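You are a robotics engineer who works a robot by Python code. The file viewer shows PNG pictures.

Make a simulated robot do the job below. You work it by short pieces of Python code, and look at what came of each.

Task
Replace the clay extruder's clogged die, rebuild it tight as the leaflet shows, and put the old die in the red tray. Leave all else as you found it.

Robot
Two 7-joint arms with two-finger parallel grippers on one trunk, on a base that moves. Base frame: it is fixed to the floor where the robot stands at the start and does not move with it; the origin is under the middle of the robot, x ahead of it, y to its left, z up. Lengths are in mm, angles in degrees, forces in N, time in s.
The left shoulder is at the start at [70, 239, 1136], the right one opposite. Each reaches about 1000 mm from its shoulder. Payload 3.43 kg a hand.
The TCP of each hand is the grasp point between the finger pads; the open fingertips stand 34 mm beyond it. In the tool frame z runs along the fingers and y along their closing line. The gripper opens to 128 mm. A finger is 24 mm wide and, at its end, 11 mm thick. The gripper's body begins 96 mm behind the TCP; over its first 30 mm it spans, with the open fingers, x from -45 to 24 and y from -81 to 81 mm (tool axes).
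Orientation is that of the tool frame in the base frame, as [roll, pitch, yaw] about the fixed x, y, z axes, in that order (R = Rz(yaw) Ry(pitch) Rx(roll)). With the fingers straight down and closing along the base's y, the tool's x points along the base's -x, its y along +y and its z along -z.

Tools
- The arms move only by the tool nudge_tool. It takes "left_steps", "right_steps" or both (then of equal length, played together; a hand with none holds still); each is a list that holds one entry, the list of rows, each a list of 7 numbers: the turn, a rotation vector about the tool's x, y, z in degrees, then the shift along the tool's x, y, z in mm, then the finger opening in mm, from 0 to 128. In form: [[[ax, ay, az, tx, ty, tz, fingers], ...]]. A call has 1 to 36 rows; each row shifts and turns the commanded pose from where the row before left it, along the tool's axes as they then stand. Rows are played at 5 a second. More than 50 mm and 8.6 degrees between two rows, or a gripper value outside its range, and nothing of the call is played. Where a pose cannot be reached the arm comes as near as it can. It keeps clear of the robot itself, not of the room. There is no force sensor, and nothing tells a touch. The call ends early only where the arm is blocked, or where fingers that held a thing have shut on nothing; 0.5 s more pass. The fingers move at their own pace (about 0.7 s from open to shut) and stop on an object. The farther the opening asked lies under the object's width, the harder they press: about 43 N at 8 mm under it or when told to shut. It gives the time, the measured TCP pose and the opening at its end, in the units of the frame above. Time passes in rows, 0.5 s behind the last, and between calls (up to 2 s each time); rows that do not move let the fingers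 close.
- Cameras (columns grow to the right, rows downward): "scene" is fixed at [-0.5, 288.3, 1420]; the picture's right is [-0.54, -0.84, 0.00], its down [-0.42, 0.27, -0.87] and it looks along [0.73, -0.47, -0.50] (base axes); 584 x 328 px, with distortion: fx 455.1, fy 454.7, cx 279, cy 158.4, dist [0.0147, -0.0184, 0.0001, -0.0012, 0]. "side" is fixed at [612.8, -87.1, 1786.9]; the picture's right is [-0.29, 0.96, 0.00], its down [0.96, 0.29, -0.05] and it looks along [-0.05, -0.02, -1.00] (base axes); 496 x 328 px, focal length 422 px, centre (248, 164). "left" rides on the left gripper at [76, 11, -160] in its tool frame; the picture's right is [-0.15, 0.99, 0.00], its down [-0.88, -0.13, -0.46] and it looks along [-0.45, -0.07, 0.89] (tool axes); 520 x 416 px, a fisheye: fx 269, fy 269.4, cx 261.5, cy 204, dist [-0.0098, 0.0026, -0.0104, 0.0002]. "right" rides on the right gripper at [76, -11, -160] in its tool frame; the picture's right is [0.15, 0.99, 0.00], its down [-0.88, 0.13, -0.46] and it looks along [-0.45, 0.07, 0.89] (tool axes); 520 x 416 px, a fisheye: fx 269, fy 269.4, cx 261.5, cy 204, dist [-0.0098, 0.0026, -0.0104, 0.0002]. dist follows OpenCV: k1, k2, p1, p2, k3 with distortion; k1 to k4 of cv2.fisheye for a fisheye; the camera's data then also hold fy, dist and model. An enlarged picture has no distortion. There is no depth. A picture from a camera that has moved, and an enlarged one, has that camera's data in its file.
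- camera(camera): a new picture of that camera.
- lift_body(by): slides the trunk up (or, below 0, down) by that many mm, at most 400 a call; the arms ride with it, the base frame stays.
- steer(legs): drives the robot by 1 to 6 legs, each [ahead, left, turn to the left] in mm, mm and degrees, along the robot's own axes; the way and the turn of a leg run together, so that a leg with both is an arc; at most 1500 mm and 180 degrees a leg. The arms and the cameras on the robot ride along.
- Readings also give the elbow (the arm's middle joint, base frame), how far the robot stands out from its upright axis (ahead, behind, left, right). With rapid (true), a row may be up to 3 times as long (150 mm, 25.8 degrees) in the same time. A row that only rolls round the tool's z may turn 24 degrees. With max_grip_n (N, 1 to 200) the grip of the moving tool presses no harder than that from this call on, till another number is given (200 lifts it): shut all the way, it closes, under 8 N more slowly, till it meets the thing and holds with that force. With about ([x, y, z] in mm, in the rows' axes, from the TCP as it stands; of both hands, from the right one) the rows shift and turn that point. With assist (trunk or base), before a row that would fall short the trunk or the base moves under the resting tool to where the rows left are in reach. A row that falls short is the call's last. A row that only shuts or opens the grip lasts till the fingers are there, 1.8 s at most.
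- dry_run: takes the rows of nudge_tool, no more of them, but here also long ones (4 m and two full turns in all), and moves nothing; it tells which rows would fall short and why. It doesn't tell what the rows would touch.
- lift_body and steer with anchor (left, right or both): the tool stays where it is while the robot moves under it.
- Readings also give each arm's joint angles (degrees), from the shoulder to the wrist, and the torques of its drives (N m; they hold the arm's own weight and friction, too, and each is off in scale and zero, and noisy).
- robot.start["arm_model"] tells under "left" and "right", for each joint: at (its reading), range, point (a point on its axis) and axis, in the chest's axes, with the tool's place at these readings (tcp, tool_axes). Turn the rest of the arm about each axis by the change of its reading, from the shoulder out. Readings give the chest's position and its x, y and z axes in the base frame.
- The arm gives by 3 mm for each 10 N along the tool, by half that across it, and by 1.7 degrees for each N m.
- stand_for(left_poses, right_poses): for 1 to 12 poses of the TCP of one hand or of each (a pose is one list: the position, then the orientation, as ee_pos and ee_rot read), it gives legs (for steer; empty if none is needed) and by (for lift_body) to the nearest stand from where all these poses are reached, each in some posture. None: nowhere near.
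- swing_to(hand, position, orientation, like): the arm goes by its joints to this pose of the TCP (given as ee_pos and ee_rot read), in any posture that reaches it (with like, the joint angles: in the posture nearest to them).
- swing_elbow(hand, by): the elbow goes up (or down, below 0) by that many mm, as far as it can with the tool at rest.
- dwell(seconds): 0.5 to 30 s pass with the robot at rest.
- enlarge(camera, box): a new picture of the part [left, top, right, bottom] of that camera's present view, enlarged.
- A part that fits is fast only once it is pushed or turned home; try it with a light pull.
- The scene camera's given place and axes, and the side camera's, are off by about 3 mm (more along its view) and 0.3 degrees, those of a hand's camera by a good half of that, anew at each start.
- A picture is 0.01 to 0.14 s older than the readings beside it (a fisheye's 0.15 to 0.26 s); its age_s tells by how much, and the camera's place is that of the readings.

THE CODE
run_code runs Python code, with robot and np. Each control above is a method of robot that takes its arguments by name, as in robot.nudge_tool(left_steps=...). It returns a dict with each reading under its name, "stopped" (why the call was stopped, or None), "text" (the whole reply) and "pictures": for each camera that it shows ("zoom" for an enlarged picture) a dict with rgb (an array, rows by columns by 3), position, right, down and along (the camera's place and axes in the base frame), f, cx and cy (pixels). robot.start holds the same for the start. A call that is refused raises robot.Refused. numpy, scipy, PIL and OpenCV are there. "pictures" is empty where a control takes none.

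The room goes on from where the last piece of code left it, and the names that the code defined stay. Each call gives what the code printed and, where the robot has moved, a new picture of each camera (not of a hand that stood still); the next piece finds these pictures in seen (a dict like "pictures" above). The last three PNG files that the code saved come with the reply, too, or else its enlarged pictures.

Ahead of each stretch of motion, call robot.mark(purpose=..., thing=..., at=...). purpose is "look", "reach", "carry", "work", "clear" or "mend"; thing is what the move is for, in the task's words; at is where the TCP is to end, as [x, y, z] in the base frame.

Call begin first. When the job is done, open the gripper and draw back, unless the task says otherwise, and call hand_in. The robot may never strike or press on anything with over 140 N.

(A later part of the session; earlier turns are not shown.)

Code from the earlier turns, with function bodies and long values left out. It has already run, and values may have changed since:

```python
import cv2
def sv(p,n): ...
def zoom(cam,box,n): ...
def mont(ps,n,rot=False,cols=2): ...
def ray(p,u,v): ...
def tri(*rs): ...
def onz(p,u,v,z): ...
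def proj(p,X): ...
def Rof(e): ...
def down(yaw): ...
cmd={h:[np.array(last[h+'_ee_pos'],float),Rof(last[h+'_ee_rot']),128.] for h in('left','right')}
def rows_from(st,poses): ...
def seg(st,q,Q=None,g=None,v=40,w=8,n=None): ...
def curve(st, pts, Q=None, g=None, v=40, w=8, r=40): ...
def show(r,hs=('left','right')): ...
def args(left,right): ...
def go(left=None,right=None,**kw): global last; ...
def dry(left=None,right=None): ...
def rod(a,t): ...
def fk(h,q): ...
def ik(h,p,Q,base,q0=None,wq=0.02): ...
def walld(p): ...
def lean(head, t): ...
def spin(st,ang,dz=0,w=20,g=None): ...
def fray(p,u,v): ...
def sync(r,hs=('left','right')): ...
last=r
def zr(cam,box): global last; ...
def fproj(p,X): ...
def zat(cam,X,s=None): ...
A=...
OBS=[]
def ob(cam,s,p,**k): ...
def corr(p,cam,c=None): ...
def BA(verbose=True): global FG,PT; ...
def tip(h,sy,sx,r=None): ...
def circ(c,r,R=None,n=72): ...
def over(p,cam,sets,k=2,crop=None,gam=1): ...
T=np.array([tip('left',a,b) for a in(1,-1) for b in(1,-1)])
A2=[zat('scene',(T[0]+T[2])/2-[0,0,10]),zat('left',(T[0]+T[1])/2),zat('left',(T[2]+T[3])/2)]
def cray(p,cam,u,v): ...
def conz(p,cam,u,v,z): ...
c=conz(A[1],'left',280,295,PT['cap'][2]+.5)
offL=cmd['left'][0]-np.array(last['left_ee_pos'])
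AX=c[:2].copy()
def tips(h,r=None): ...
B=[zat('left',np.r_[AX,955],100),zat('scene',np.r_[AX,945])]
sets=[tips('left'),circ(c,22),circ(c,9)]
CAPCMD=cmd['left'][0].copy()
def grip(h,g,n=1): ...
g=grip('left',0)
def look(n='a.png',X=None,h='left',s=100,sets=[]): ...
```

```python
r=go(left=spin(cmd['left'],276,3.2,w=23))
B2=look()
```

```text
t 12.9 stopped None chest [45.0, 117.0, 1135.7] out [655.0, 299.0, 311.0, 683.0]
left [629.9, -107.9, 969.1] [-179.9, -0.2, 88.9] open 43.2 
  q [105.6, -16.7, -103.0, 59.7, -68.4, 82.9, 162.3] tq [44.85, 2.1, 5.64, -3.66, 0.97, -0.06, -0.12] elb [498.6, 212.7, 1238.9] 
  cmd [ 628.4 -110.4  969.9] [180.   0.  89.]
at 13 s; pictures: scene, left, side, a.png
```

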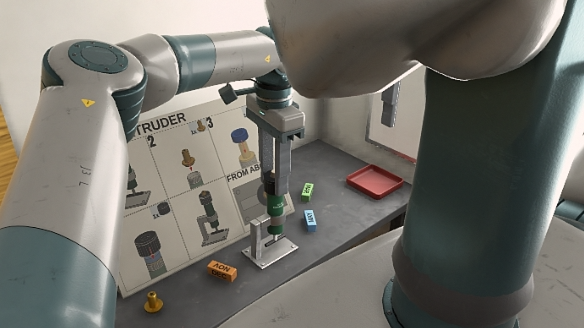

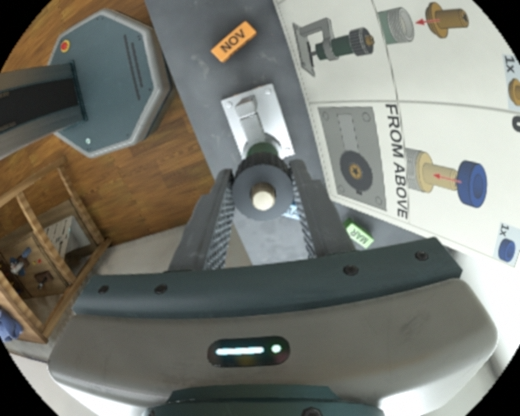

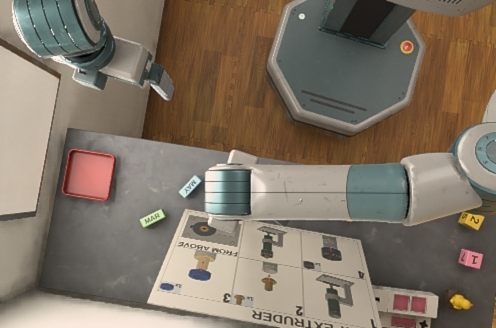

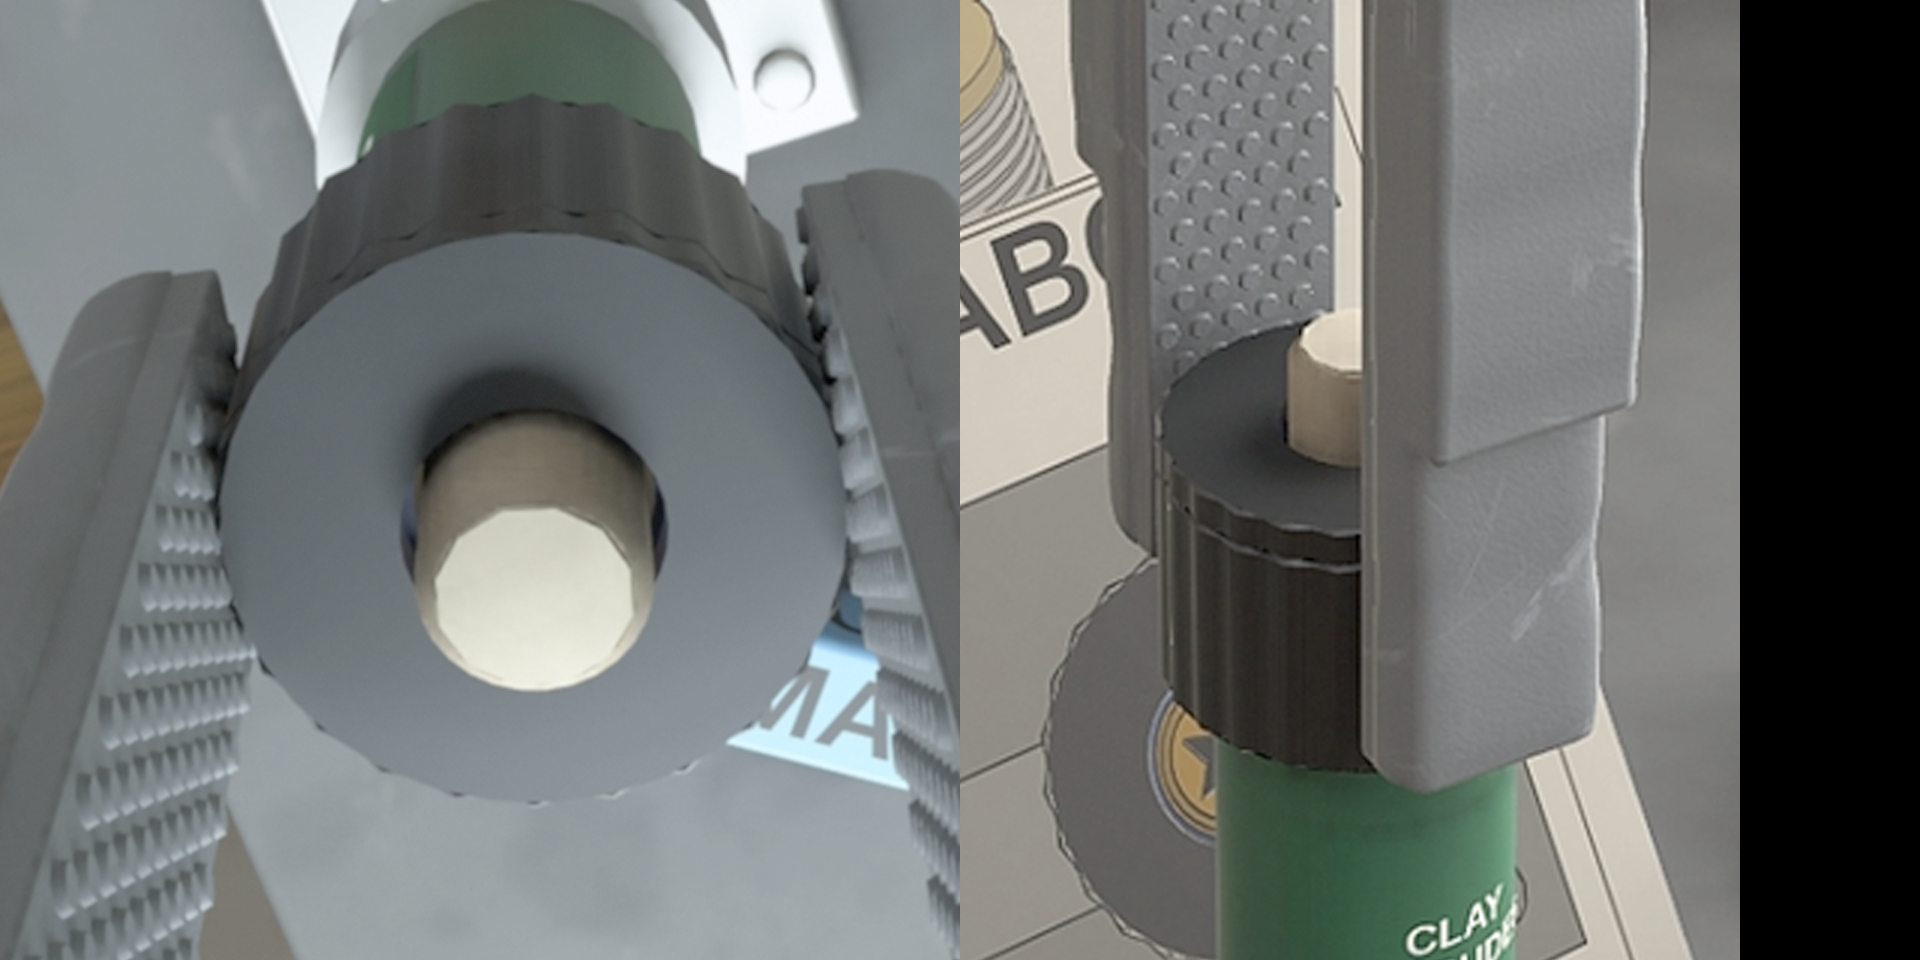

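```python
g=[[cmd['left'][0]-[0,0,1.4],cmd['left'][1],0],[cmd['left'][0]-[0,0,1.4],cmd['left'][1],56]]
s=spin(g[-1],-324,0,w=23.5)
g2=[[s[-1][0],s[-1][1],0]]
r=go(left=g+s+g2+spin(g2[-1],144,3.0,w=23))
B3=look()
```

```text
t 19.1 stopped None chest [45.0, 115.2, 1136.0] out [655.0, 299.0, 309.0, 685.0]
left [630.2, -112.2, 970.6] [179.9, -0.3, -91.0] open 43.2 
  q [99.2, -15.8, -91.5, 59.7, -80.4, 90.5, -15.6] tq [44.67, 4.79, 4.41, -0.49, 0.89, 2.56, -0.08] elb [505.7, 214.4, 1197.4] 
  cmd [ 628.4 -110.4  971.5] [180.   0. -91.]
at 19 s; pictures: scene, left, side, a.png
```

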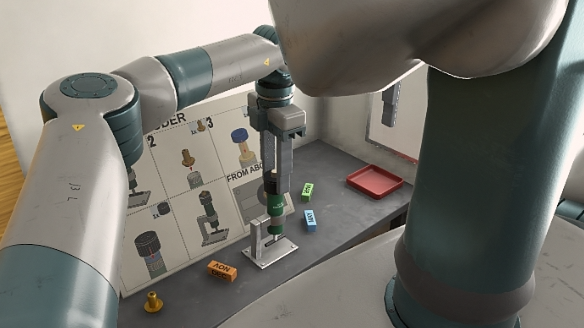

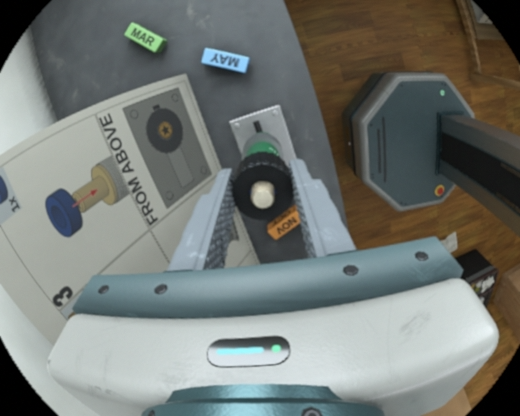

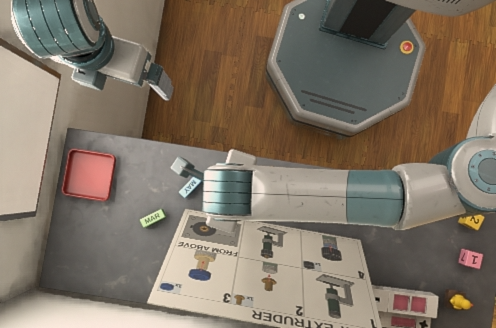

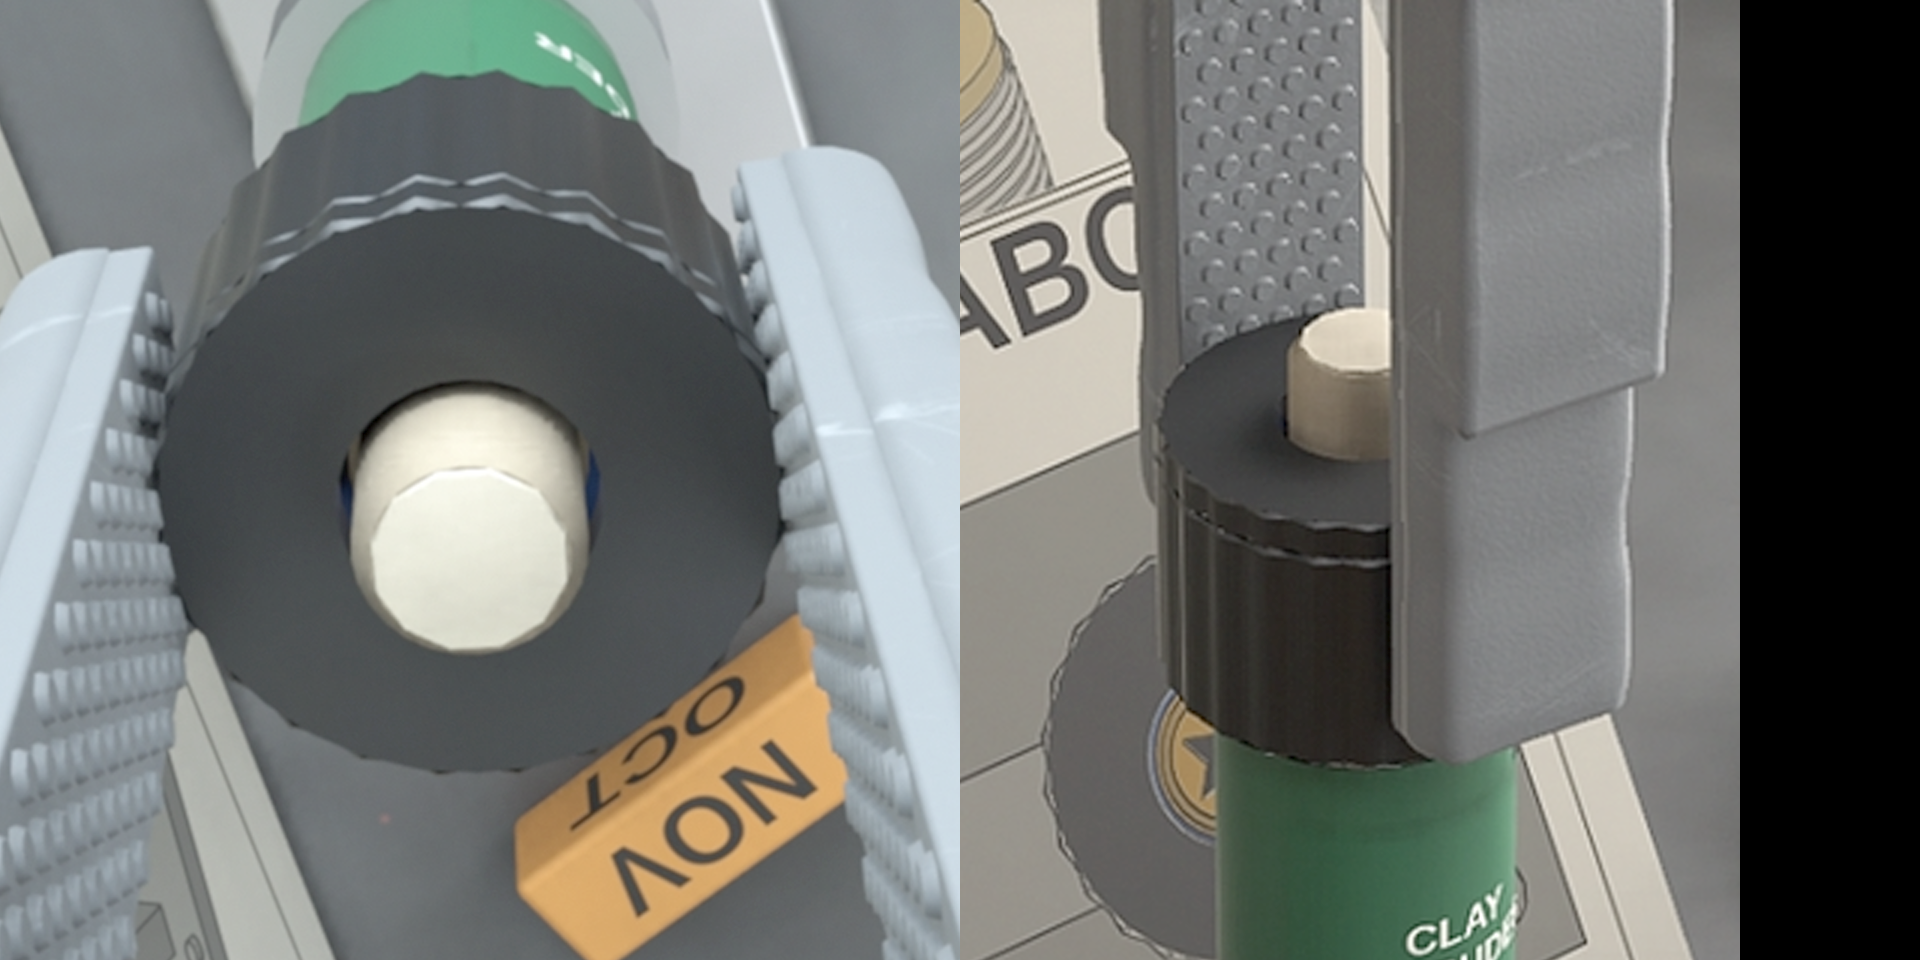

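```python
AXC=CAPCMD[:2]+1.6*np.array([np.cos(np.radians(-55)),np.sin(np.radians(-55))])
def about(ps,off=1.6):
    return [[np.r_[AXC+off*R.apply([1,0,0])[:2],p[2]],R,g] for p,R,g in ps]
r=go(left=about(spin(cmd['left'],180,1.6,w=23)))
B4=look()
```

```text
Traceback (most recent call last):
  File "code18", line 4, in <module>
    r=go(left=about(spin(cmd['left'],180,1.6,w=23)))
  File "code5", line 44, in go
    r=robot.nudge_tool(**args(left,right),**kw);last=r;log.append(r)
Refused: row 1 steps farther than a row can; nothing moved
at 19 s; pictures: scene, side
```

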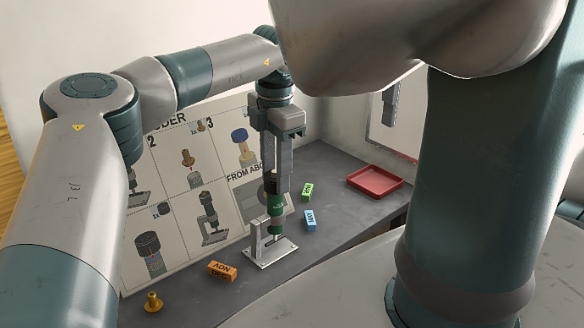

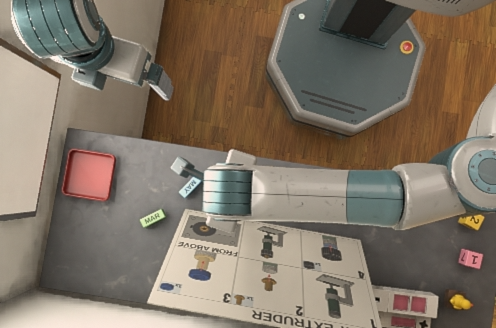

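```python
r=go(left=spin(cmd['left'],180,1.6,w=23))
B4=look()
```

```text
t 21.3 stopped None chest [46.0, 117.4, 1136.3] out [655.0, 299.0, 311.0, 684.0]
left [629.0, -109.6, 970.3] [179.8, -0.2, 89.0] open 43.2 
  q [105.3, -16.5, -101.9, 59.8, -69.5, 83.7, 162.7] tq [44.39, 1.92, 5.58, -2.58, 1.14, 0.16, -0.1] elb [501.4, 206.2, 1238.4] 
  cmd [ 628.4 -110.4  973.1] [180.   0.  89.]
at 21 s; pictures: scene, left, side, a.png
```

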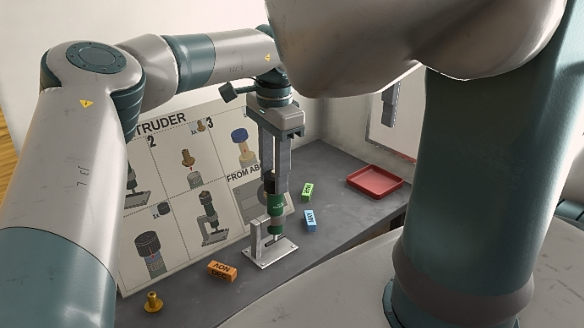

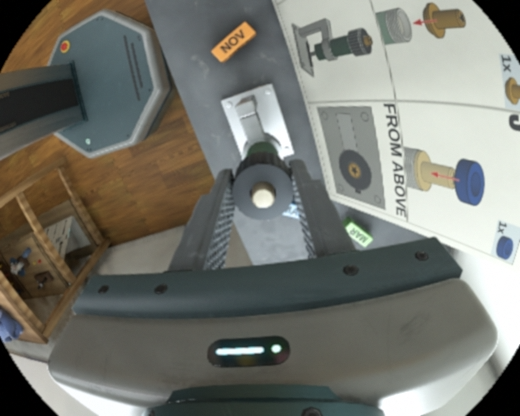

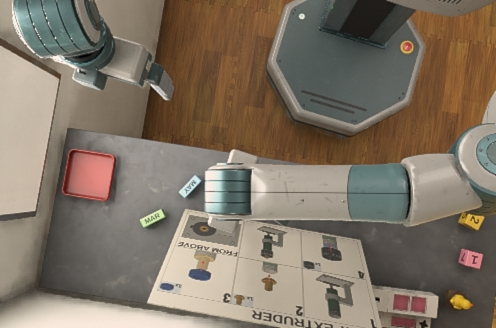

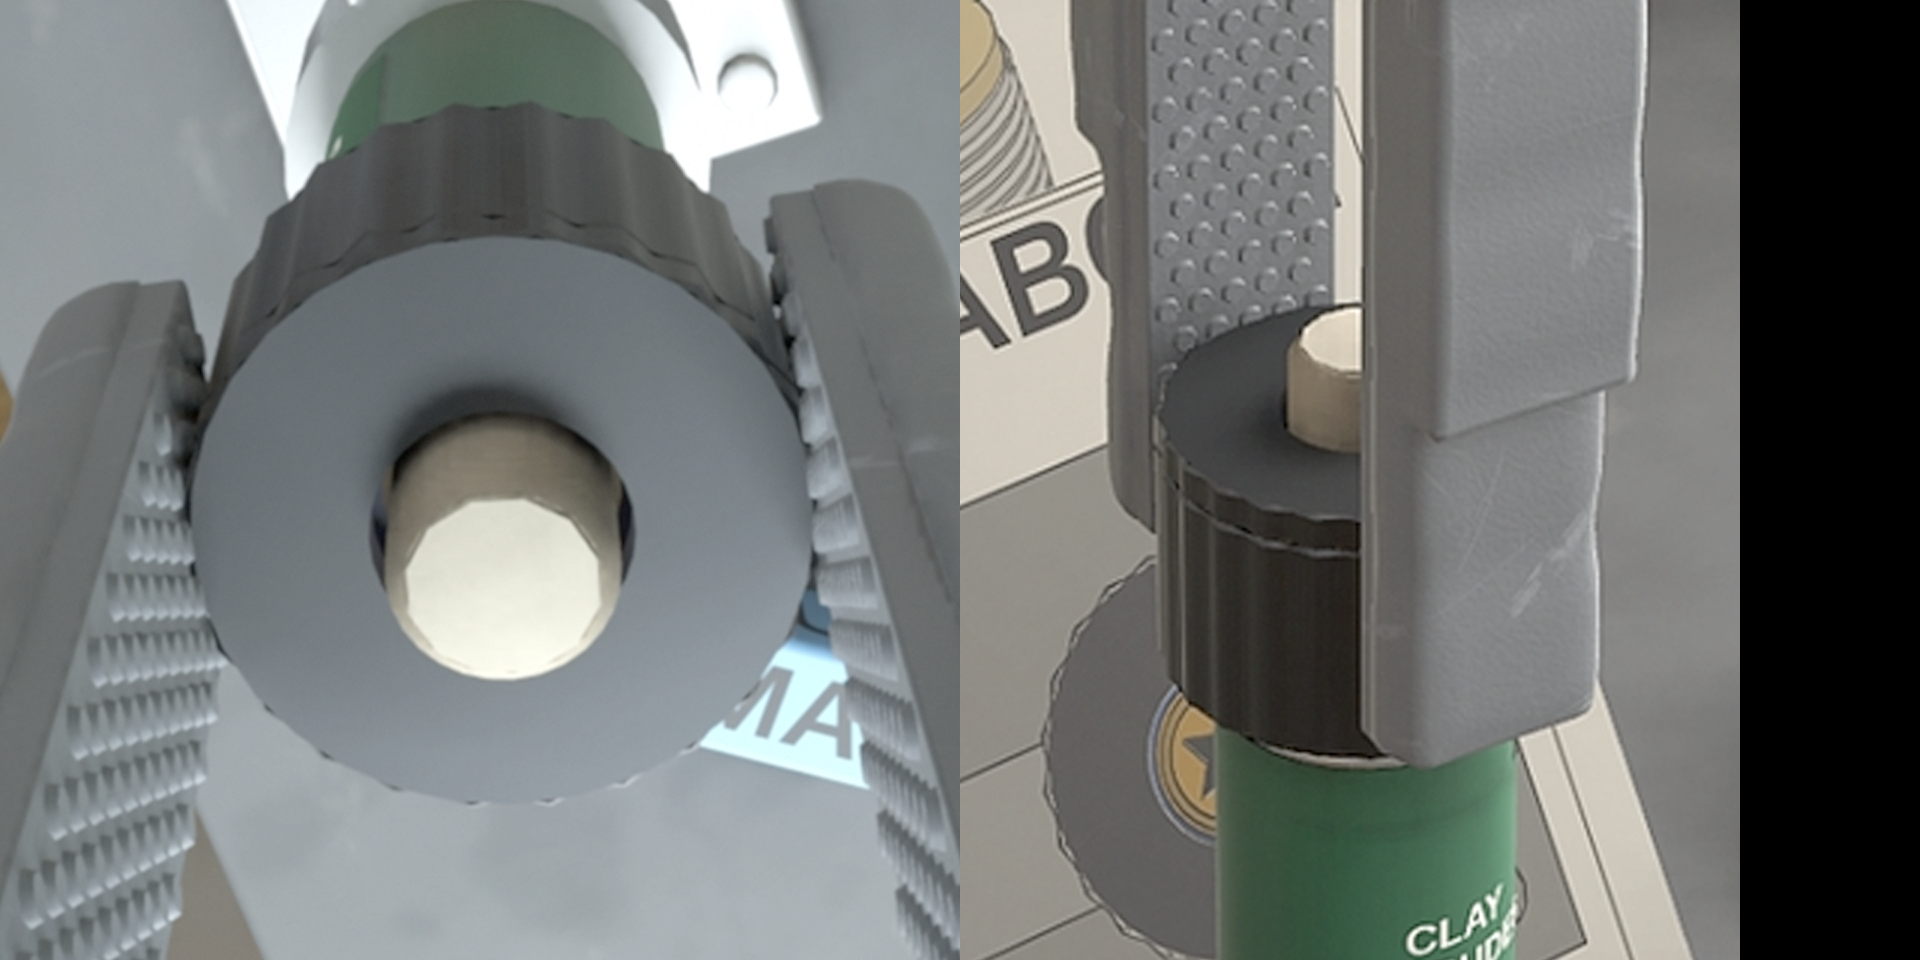

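```python
r=go(left=seg(cmd['left'],cmd['left'][0]+[0.7,0.2,3]))
B5=look()
```

```text
t 21.8 stopped None chest [46.3, 117.3, 1136.2] out [655.0, 299.0, 311.0, 684.0]
left [629.0, -109.7, 970.3] [179.9, -0.2, 89.3] open 43.2 
  q [105.4, -16.5, -101.9, 59.8, -69.4, 83.8, 162.8] tq [50.04, 4.08, 7.35, -4.38, 0.6, -0.24, -0.24] elb [501.4, 206.2, 1238.4] 
  cmd [ 629.1 -110.2  976.1] [180.   0.  89.]
at 22 s; pictures: scene, side, a.png
```

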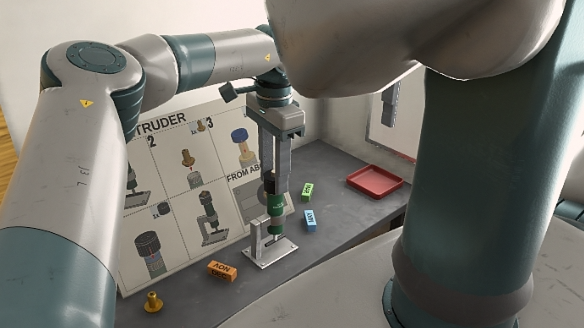

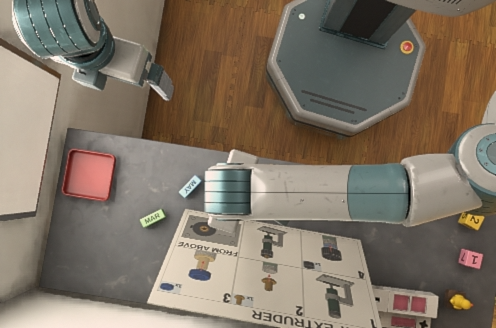

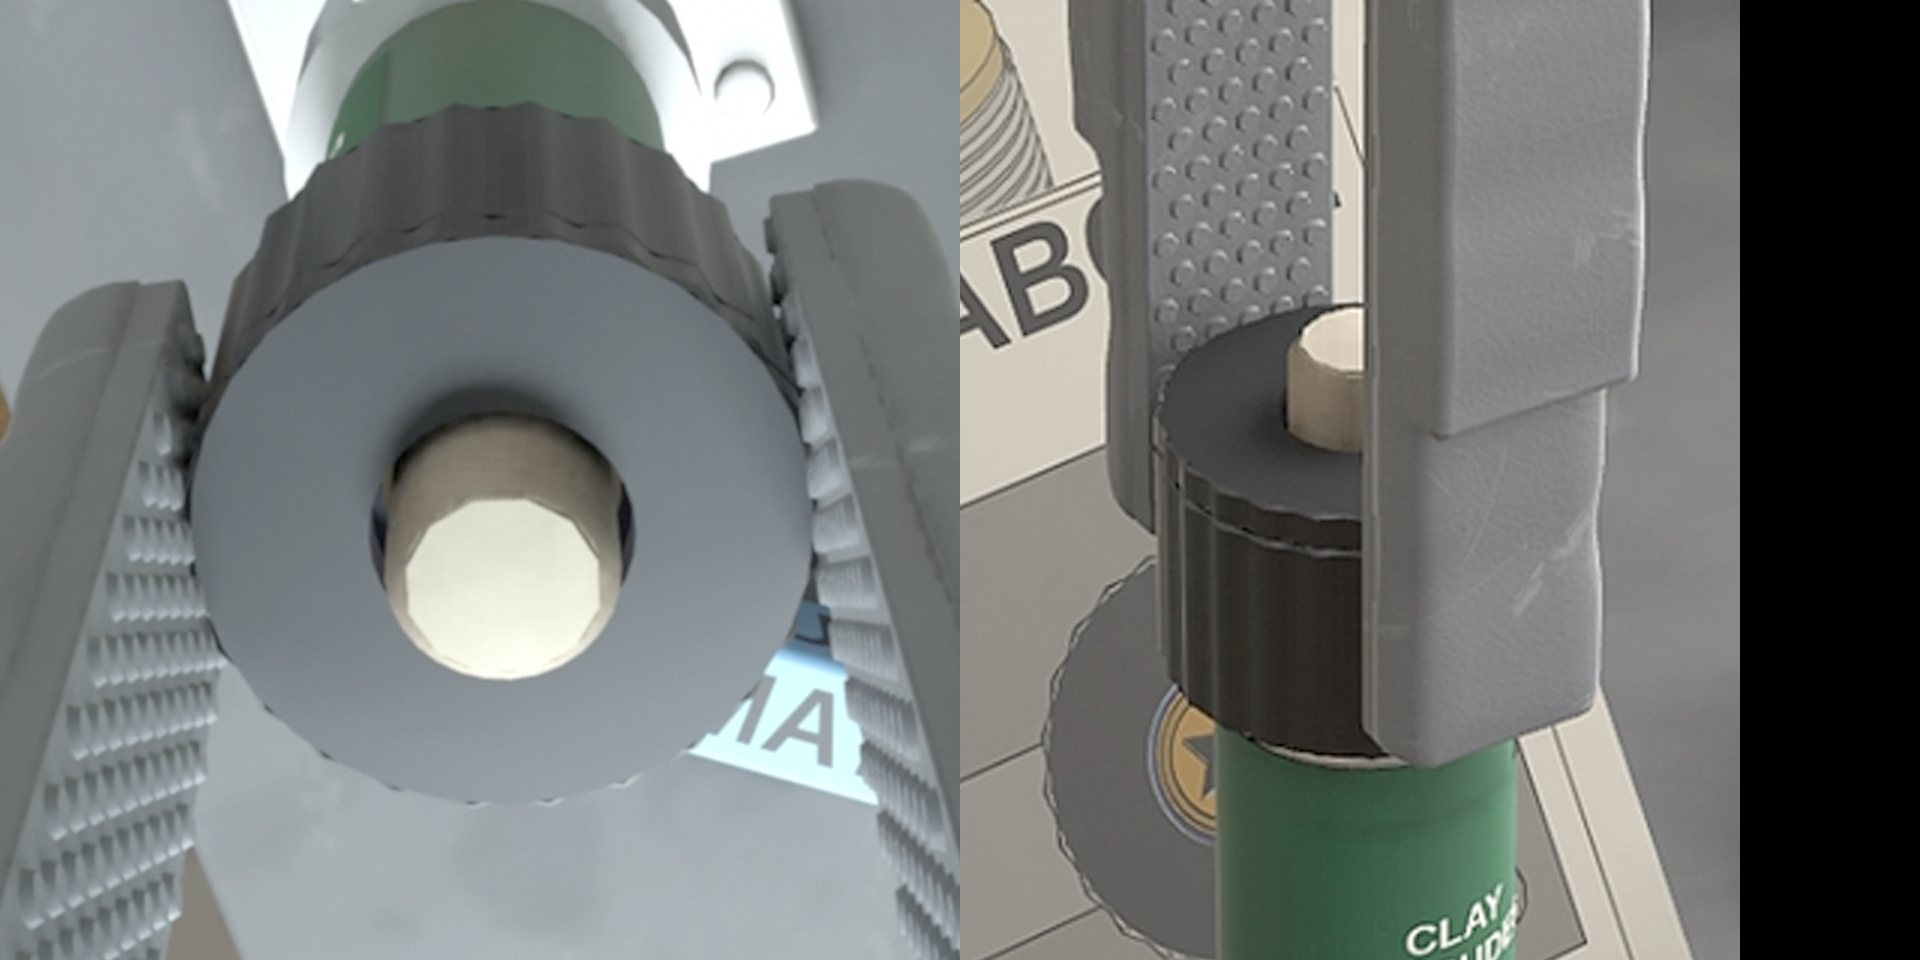

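```python
p=np.r_[AXC,970.3]
g=[[p,cmd['left'][1],0],[p,cmd['left'][1],56]]
s=spin(g[-1],-324,0,w=23.5)
g2=[[s[-1][0],s[-1][1],0]]
r=go(left=g+s+g2+spin(g2[-1],115,3.0,w=23))
B6=look()
```

```text
t 27.6 stopped None chest [45.7, 117.0, 1136.3] out [658.0, 299.0, 310.0, 684.0]
left [629.4, -109.9, 971.6] [-179.9, -0.1, -120.3] open 42.6 
  q [98.5, -15.9, -90.3, 59.5, -81.8, 91.5, -44.7] tq [47.25, 3.38, 5.8, -1.7, 0.1, 0.22, -0.06] elb [510.4, 211.2, 1196.9] 
  cmd [ 629.3 -111.7  973.3] [ 180.    0. -120.]
at 28 s; pictures: scene, left, side, a.png
```

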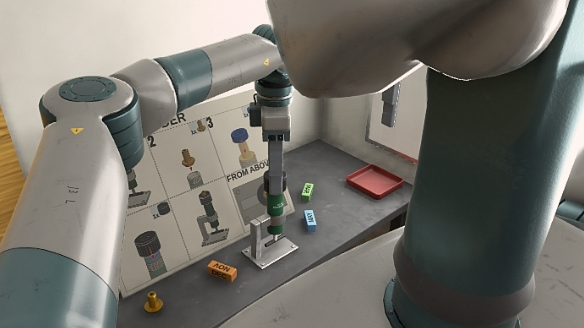

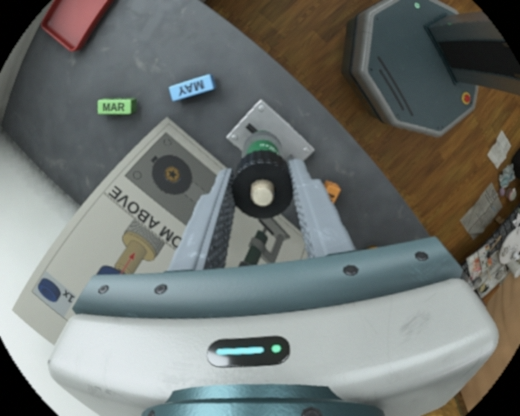

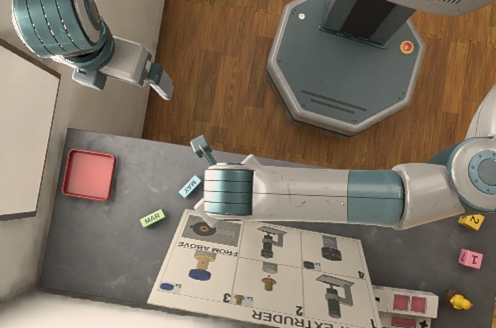

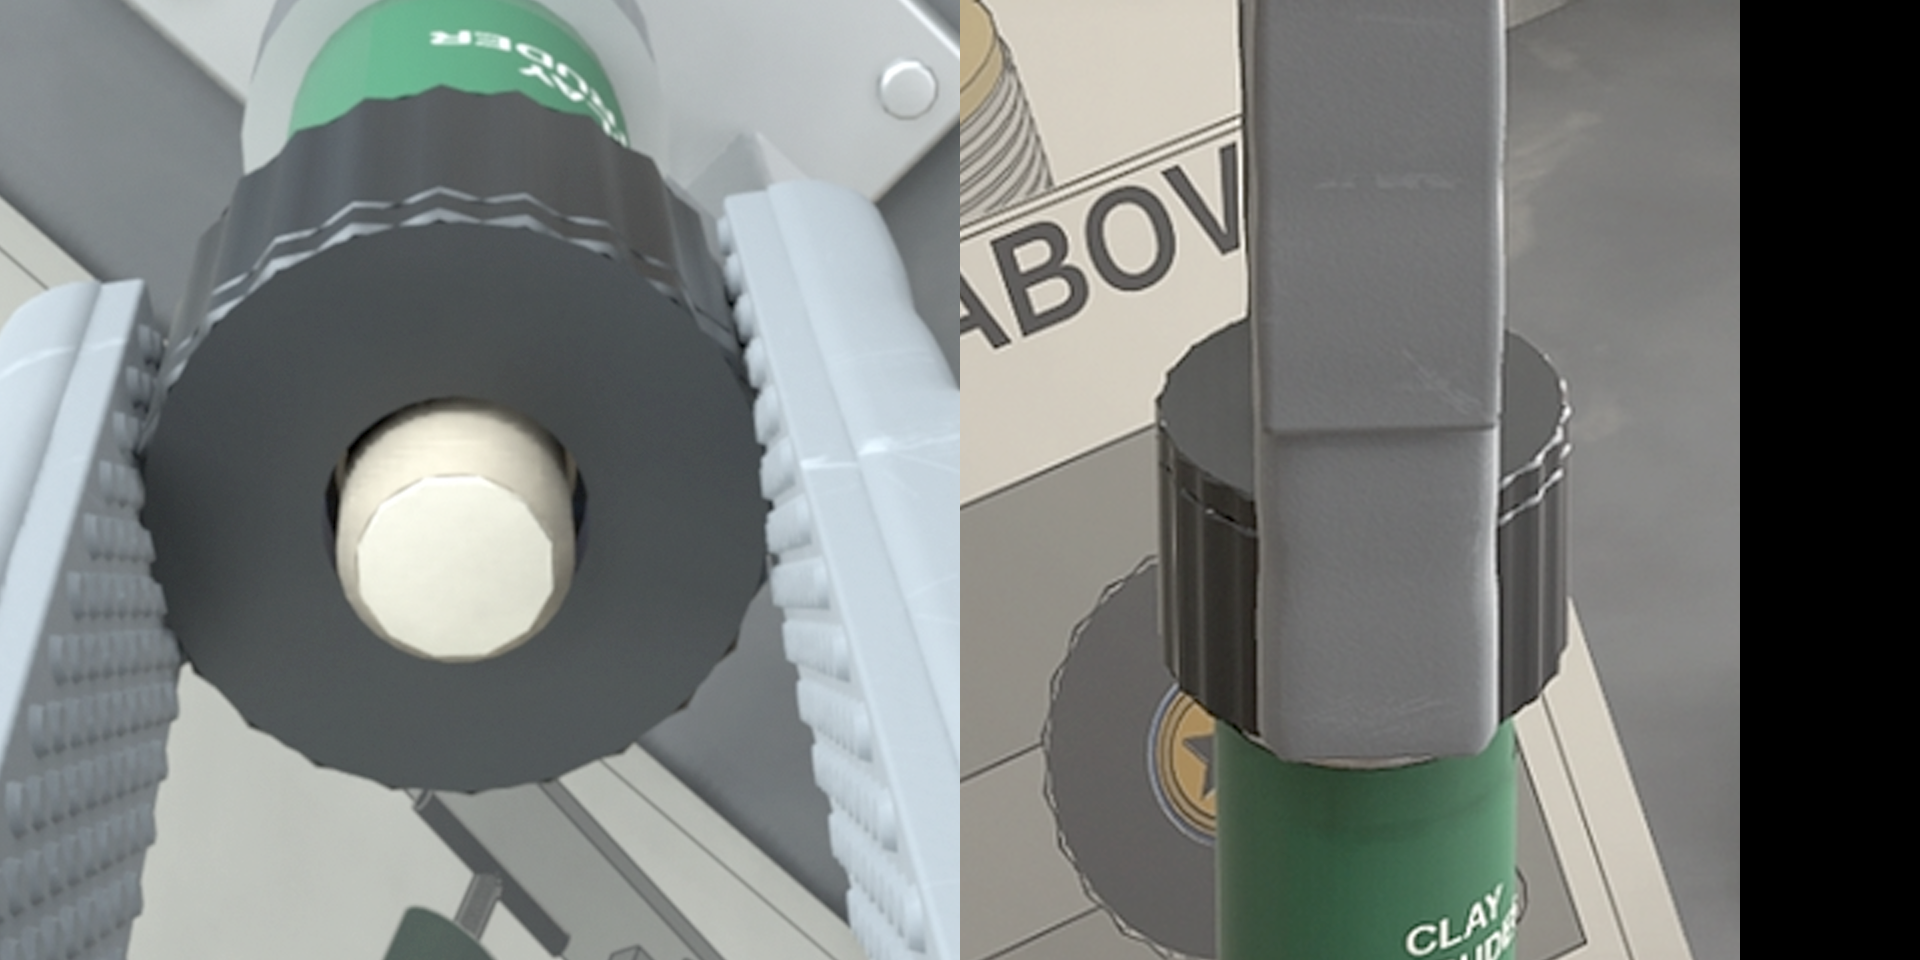

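```python
r=go(left=spin(cmd['left'],209,2.0,w=23.5))
B7=look()
```

```text
t 30.0 stopped None chest [46.0, 117.4, 1136.7] out [655.0, 299.0, 311.0, 684.0]
left [628.9, -109.3, 972.3] [-179.9, -0.2, 88.8] open 42.6 
  q [105.6, -16.7, -102.2, 59.2, -68.7, 83.6, 162.1] tq [48.63, 3.27, 6.4, -5.16, 0.52, -0.32, -0.07] elb [500.9, 205.6, 1236.0] 
  cmd [ 629.3 -111.7  975.3] [180.   0.  89.]
at 30 s; pictures: scene, left, side, a.png
```

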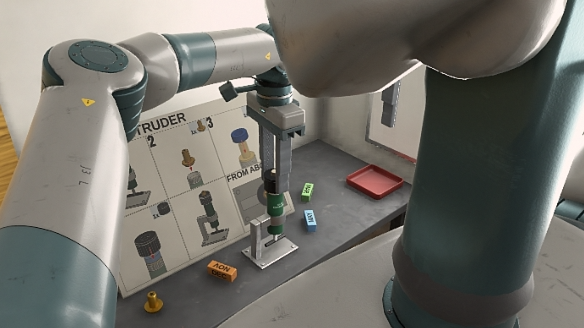

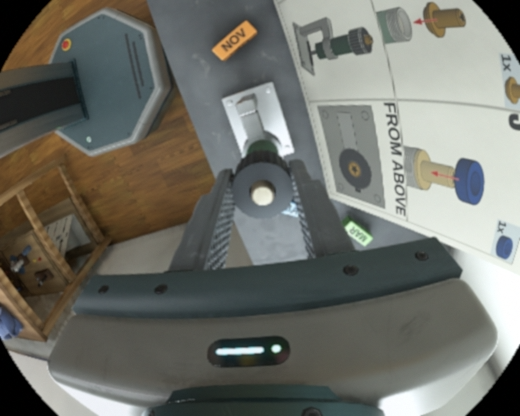

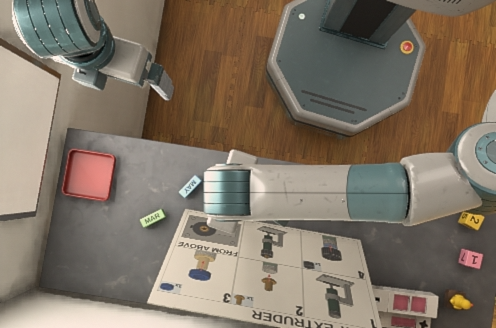

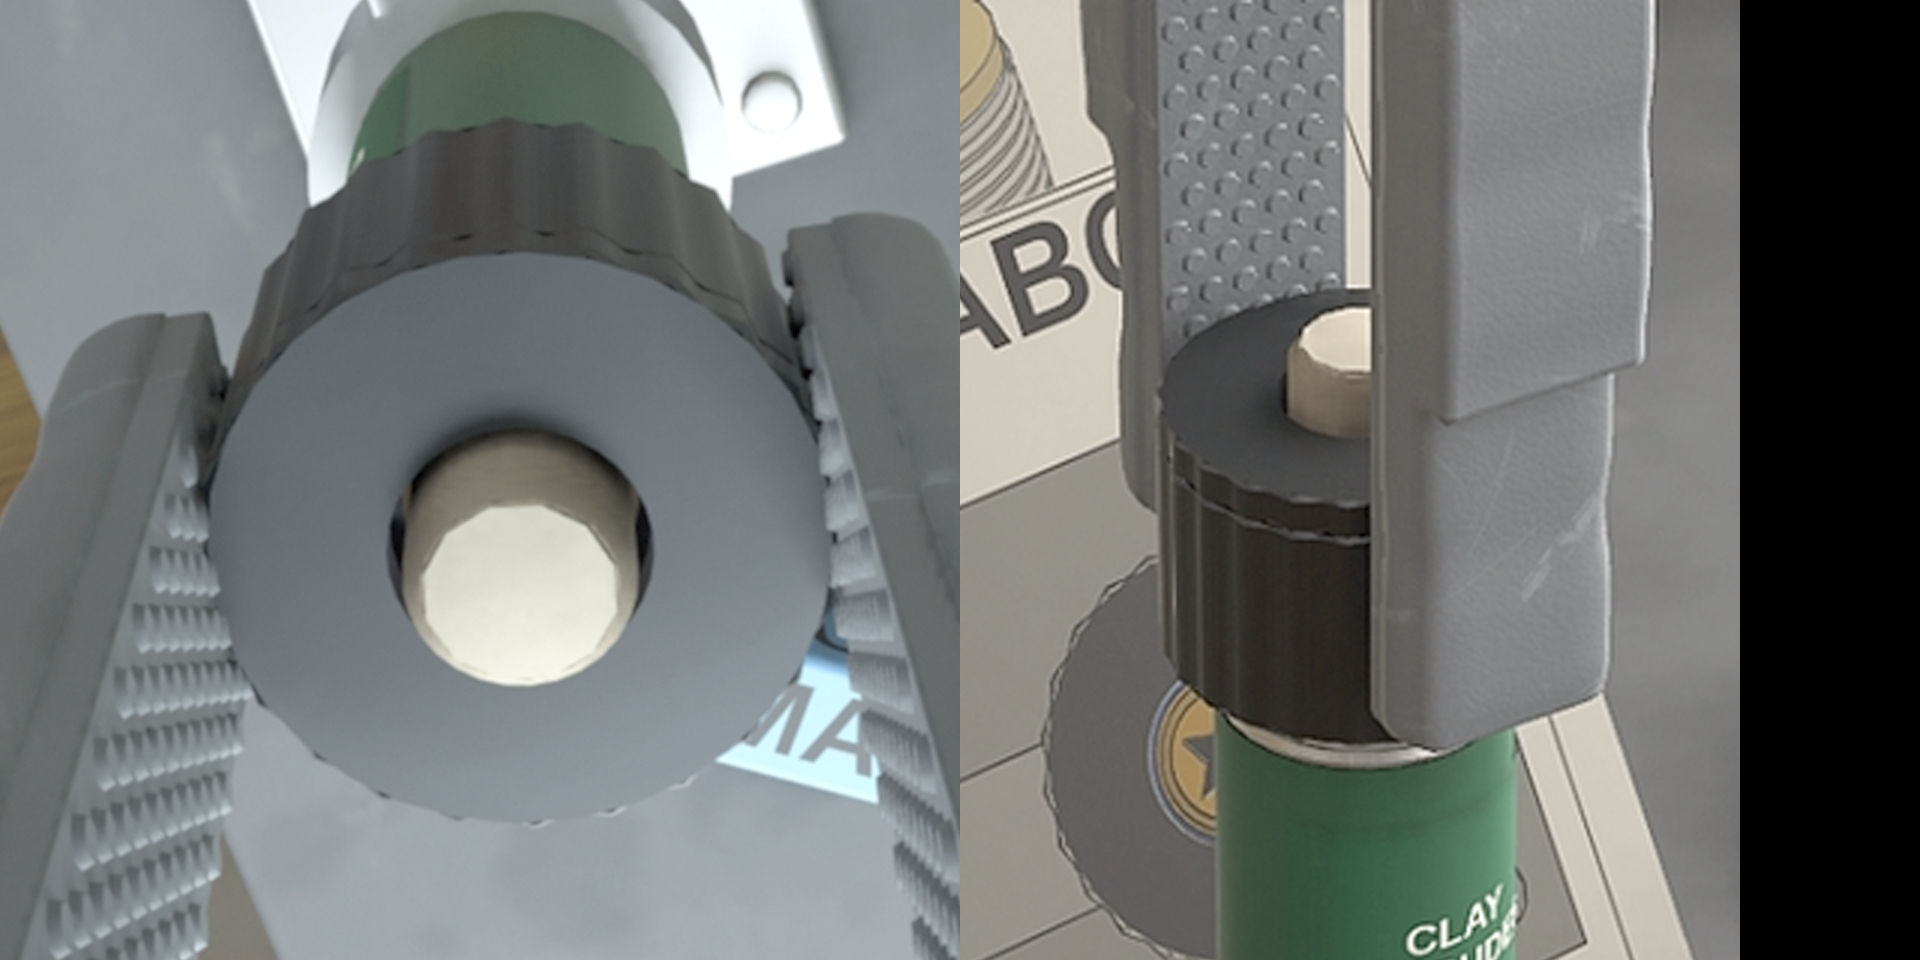

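```python
AXC=np.array([629.2,-111.3])
p=np.r_[AXC,972.2]
g=[[p,cmd['left'][1],0],[p,cmd['left'][1],56]]
s=spin(g[-1],-324,0,w=23.5)
g2=[[s[-1][0],s[-1][1],0]]
r=go(left=g+s+g2+spin(g2[-1],138,3.4,w=23.1))
B8=look()
```

```text
t 36.2 stopped None chest [45.9, 116.6, 1135.2] out [657.0, 299.0, 310.0, 684.0]
left [630.0, -112.3, 973.3] [-179.8, 0.0, -97.1] open 42.0 
  q [99.2, -16.0, -91.2, 59.5, -80.9, 91.0, -21.5] tq [45.56, 2.63, 4.96, -1.18, 0.58, 1.12, -0.08] elb [508.9, 211.4, 1197.1] 
  cmd [ 629.2 -111.3  975.6] [180.   0. -97.]
at 36 s; pictures: scene, left, side, a.png
```

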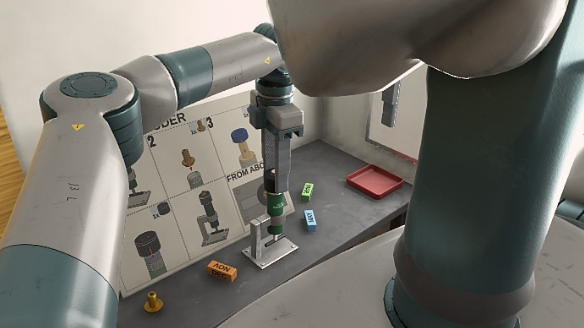

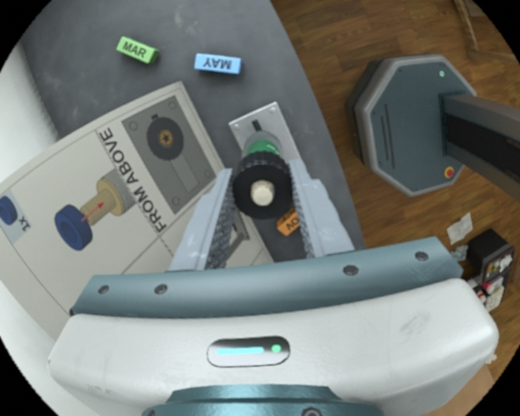

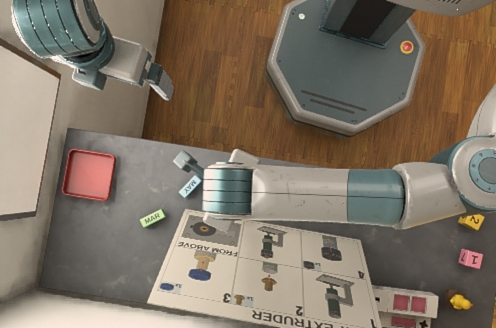

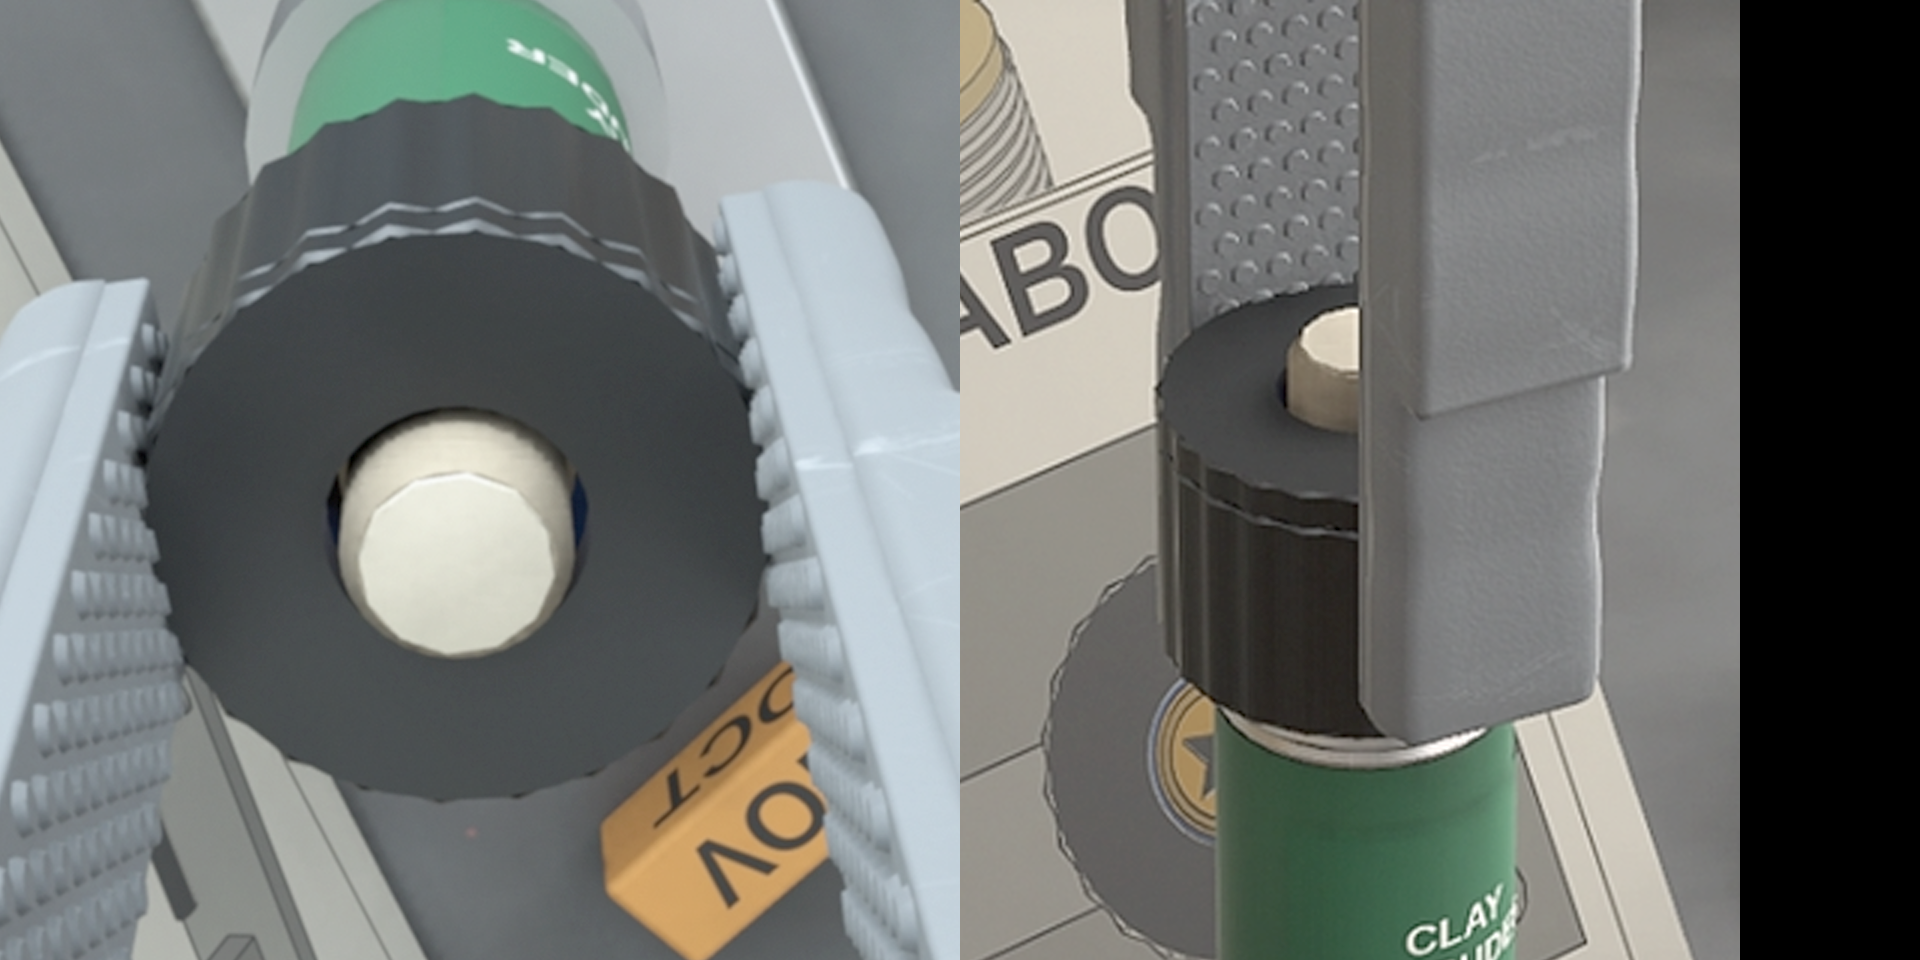

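```python
r=go(left=spin(cmd['left'],186,1.8,w=23.5))
B9=look()
```

```text
t 38.4 stopped None chest [45.1, 116.9, 1135.7] out [656.0, 299.0, 311.0, 683.0]
left [629.3, -109.0, 974.0] [-179.7, -0.1, 89.0] open 42.0 
  q [105.2, -16.6, -101.4, 59.1, -69.4, 84.2, 162.2] tq [46.95, 2.36, 6.63, -3.55, 0.86, -0.85, -0.09] elb [497.2, 208.7, 1232.4] 
  cmd [ 629.2 -111.3  977.4] [180.   0.  89.]
at 38 s; pictures: scene, left, side, a.png
```

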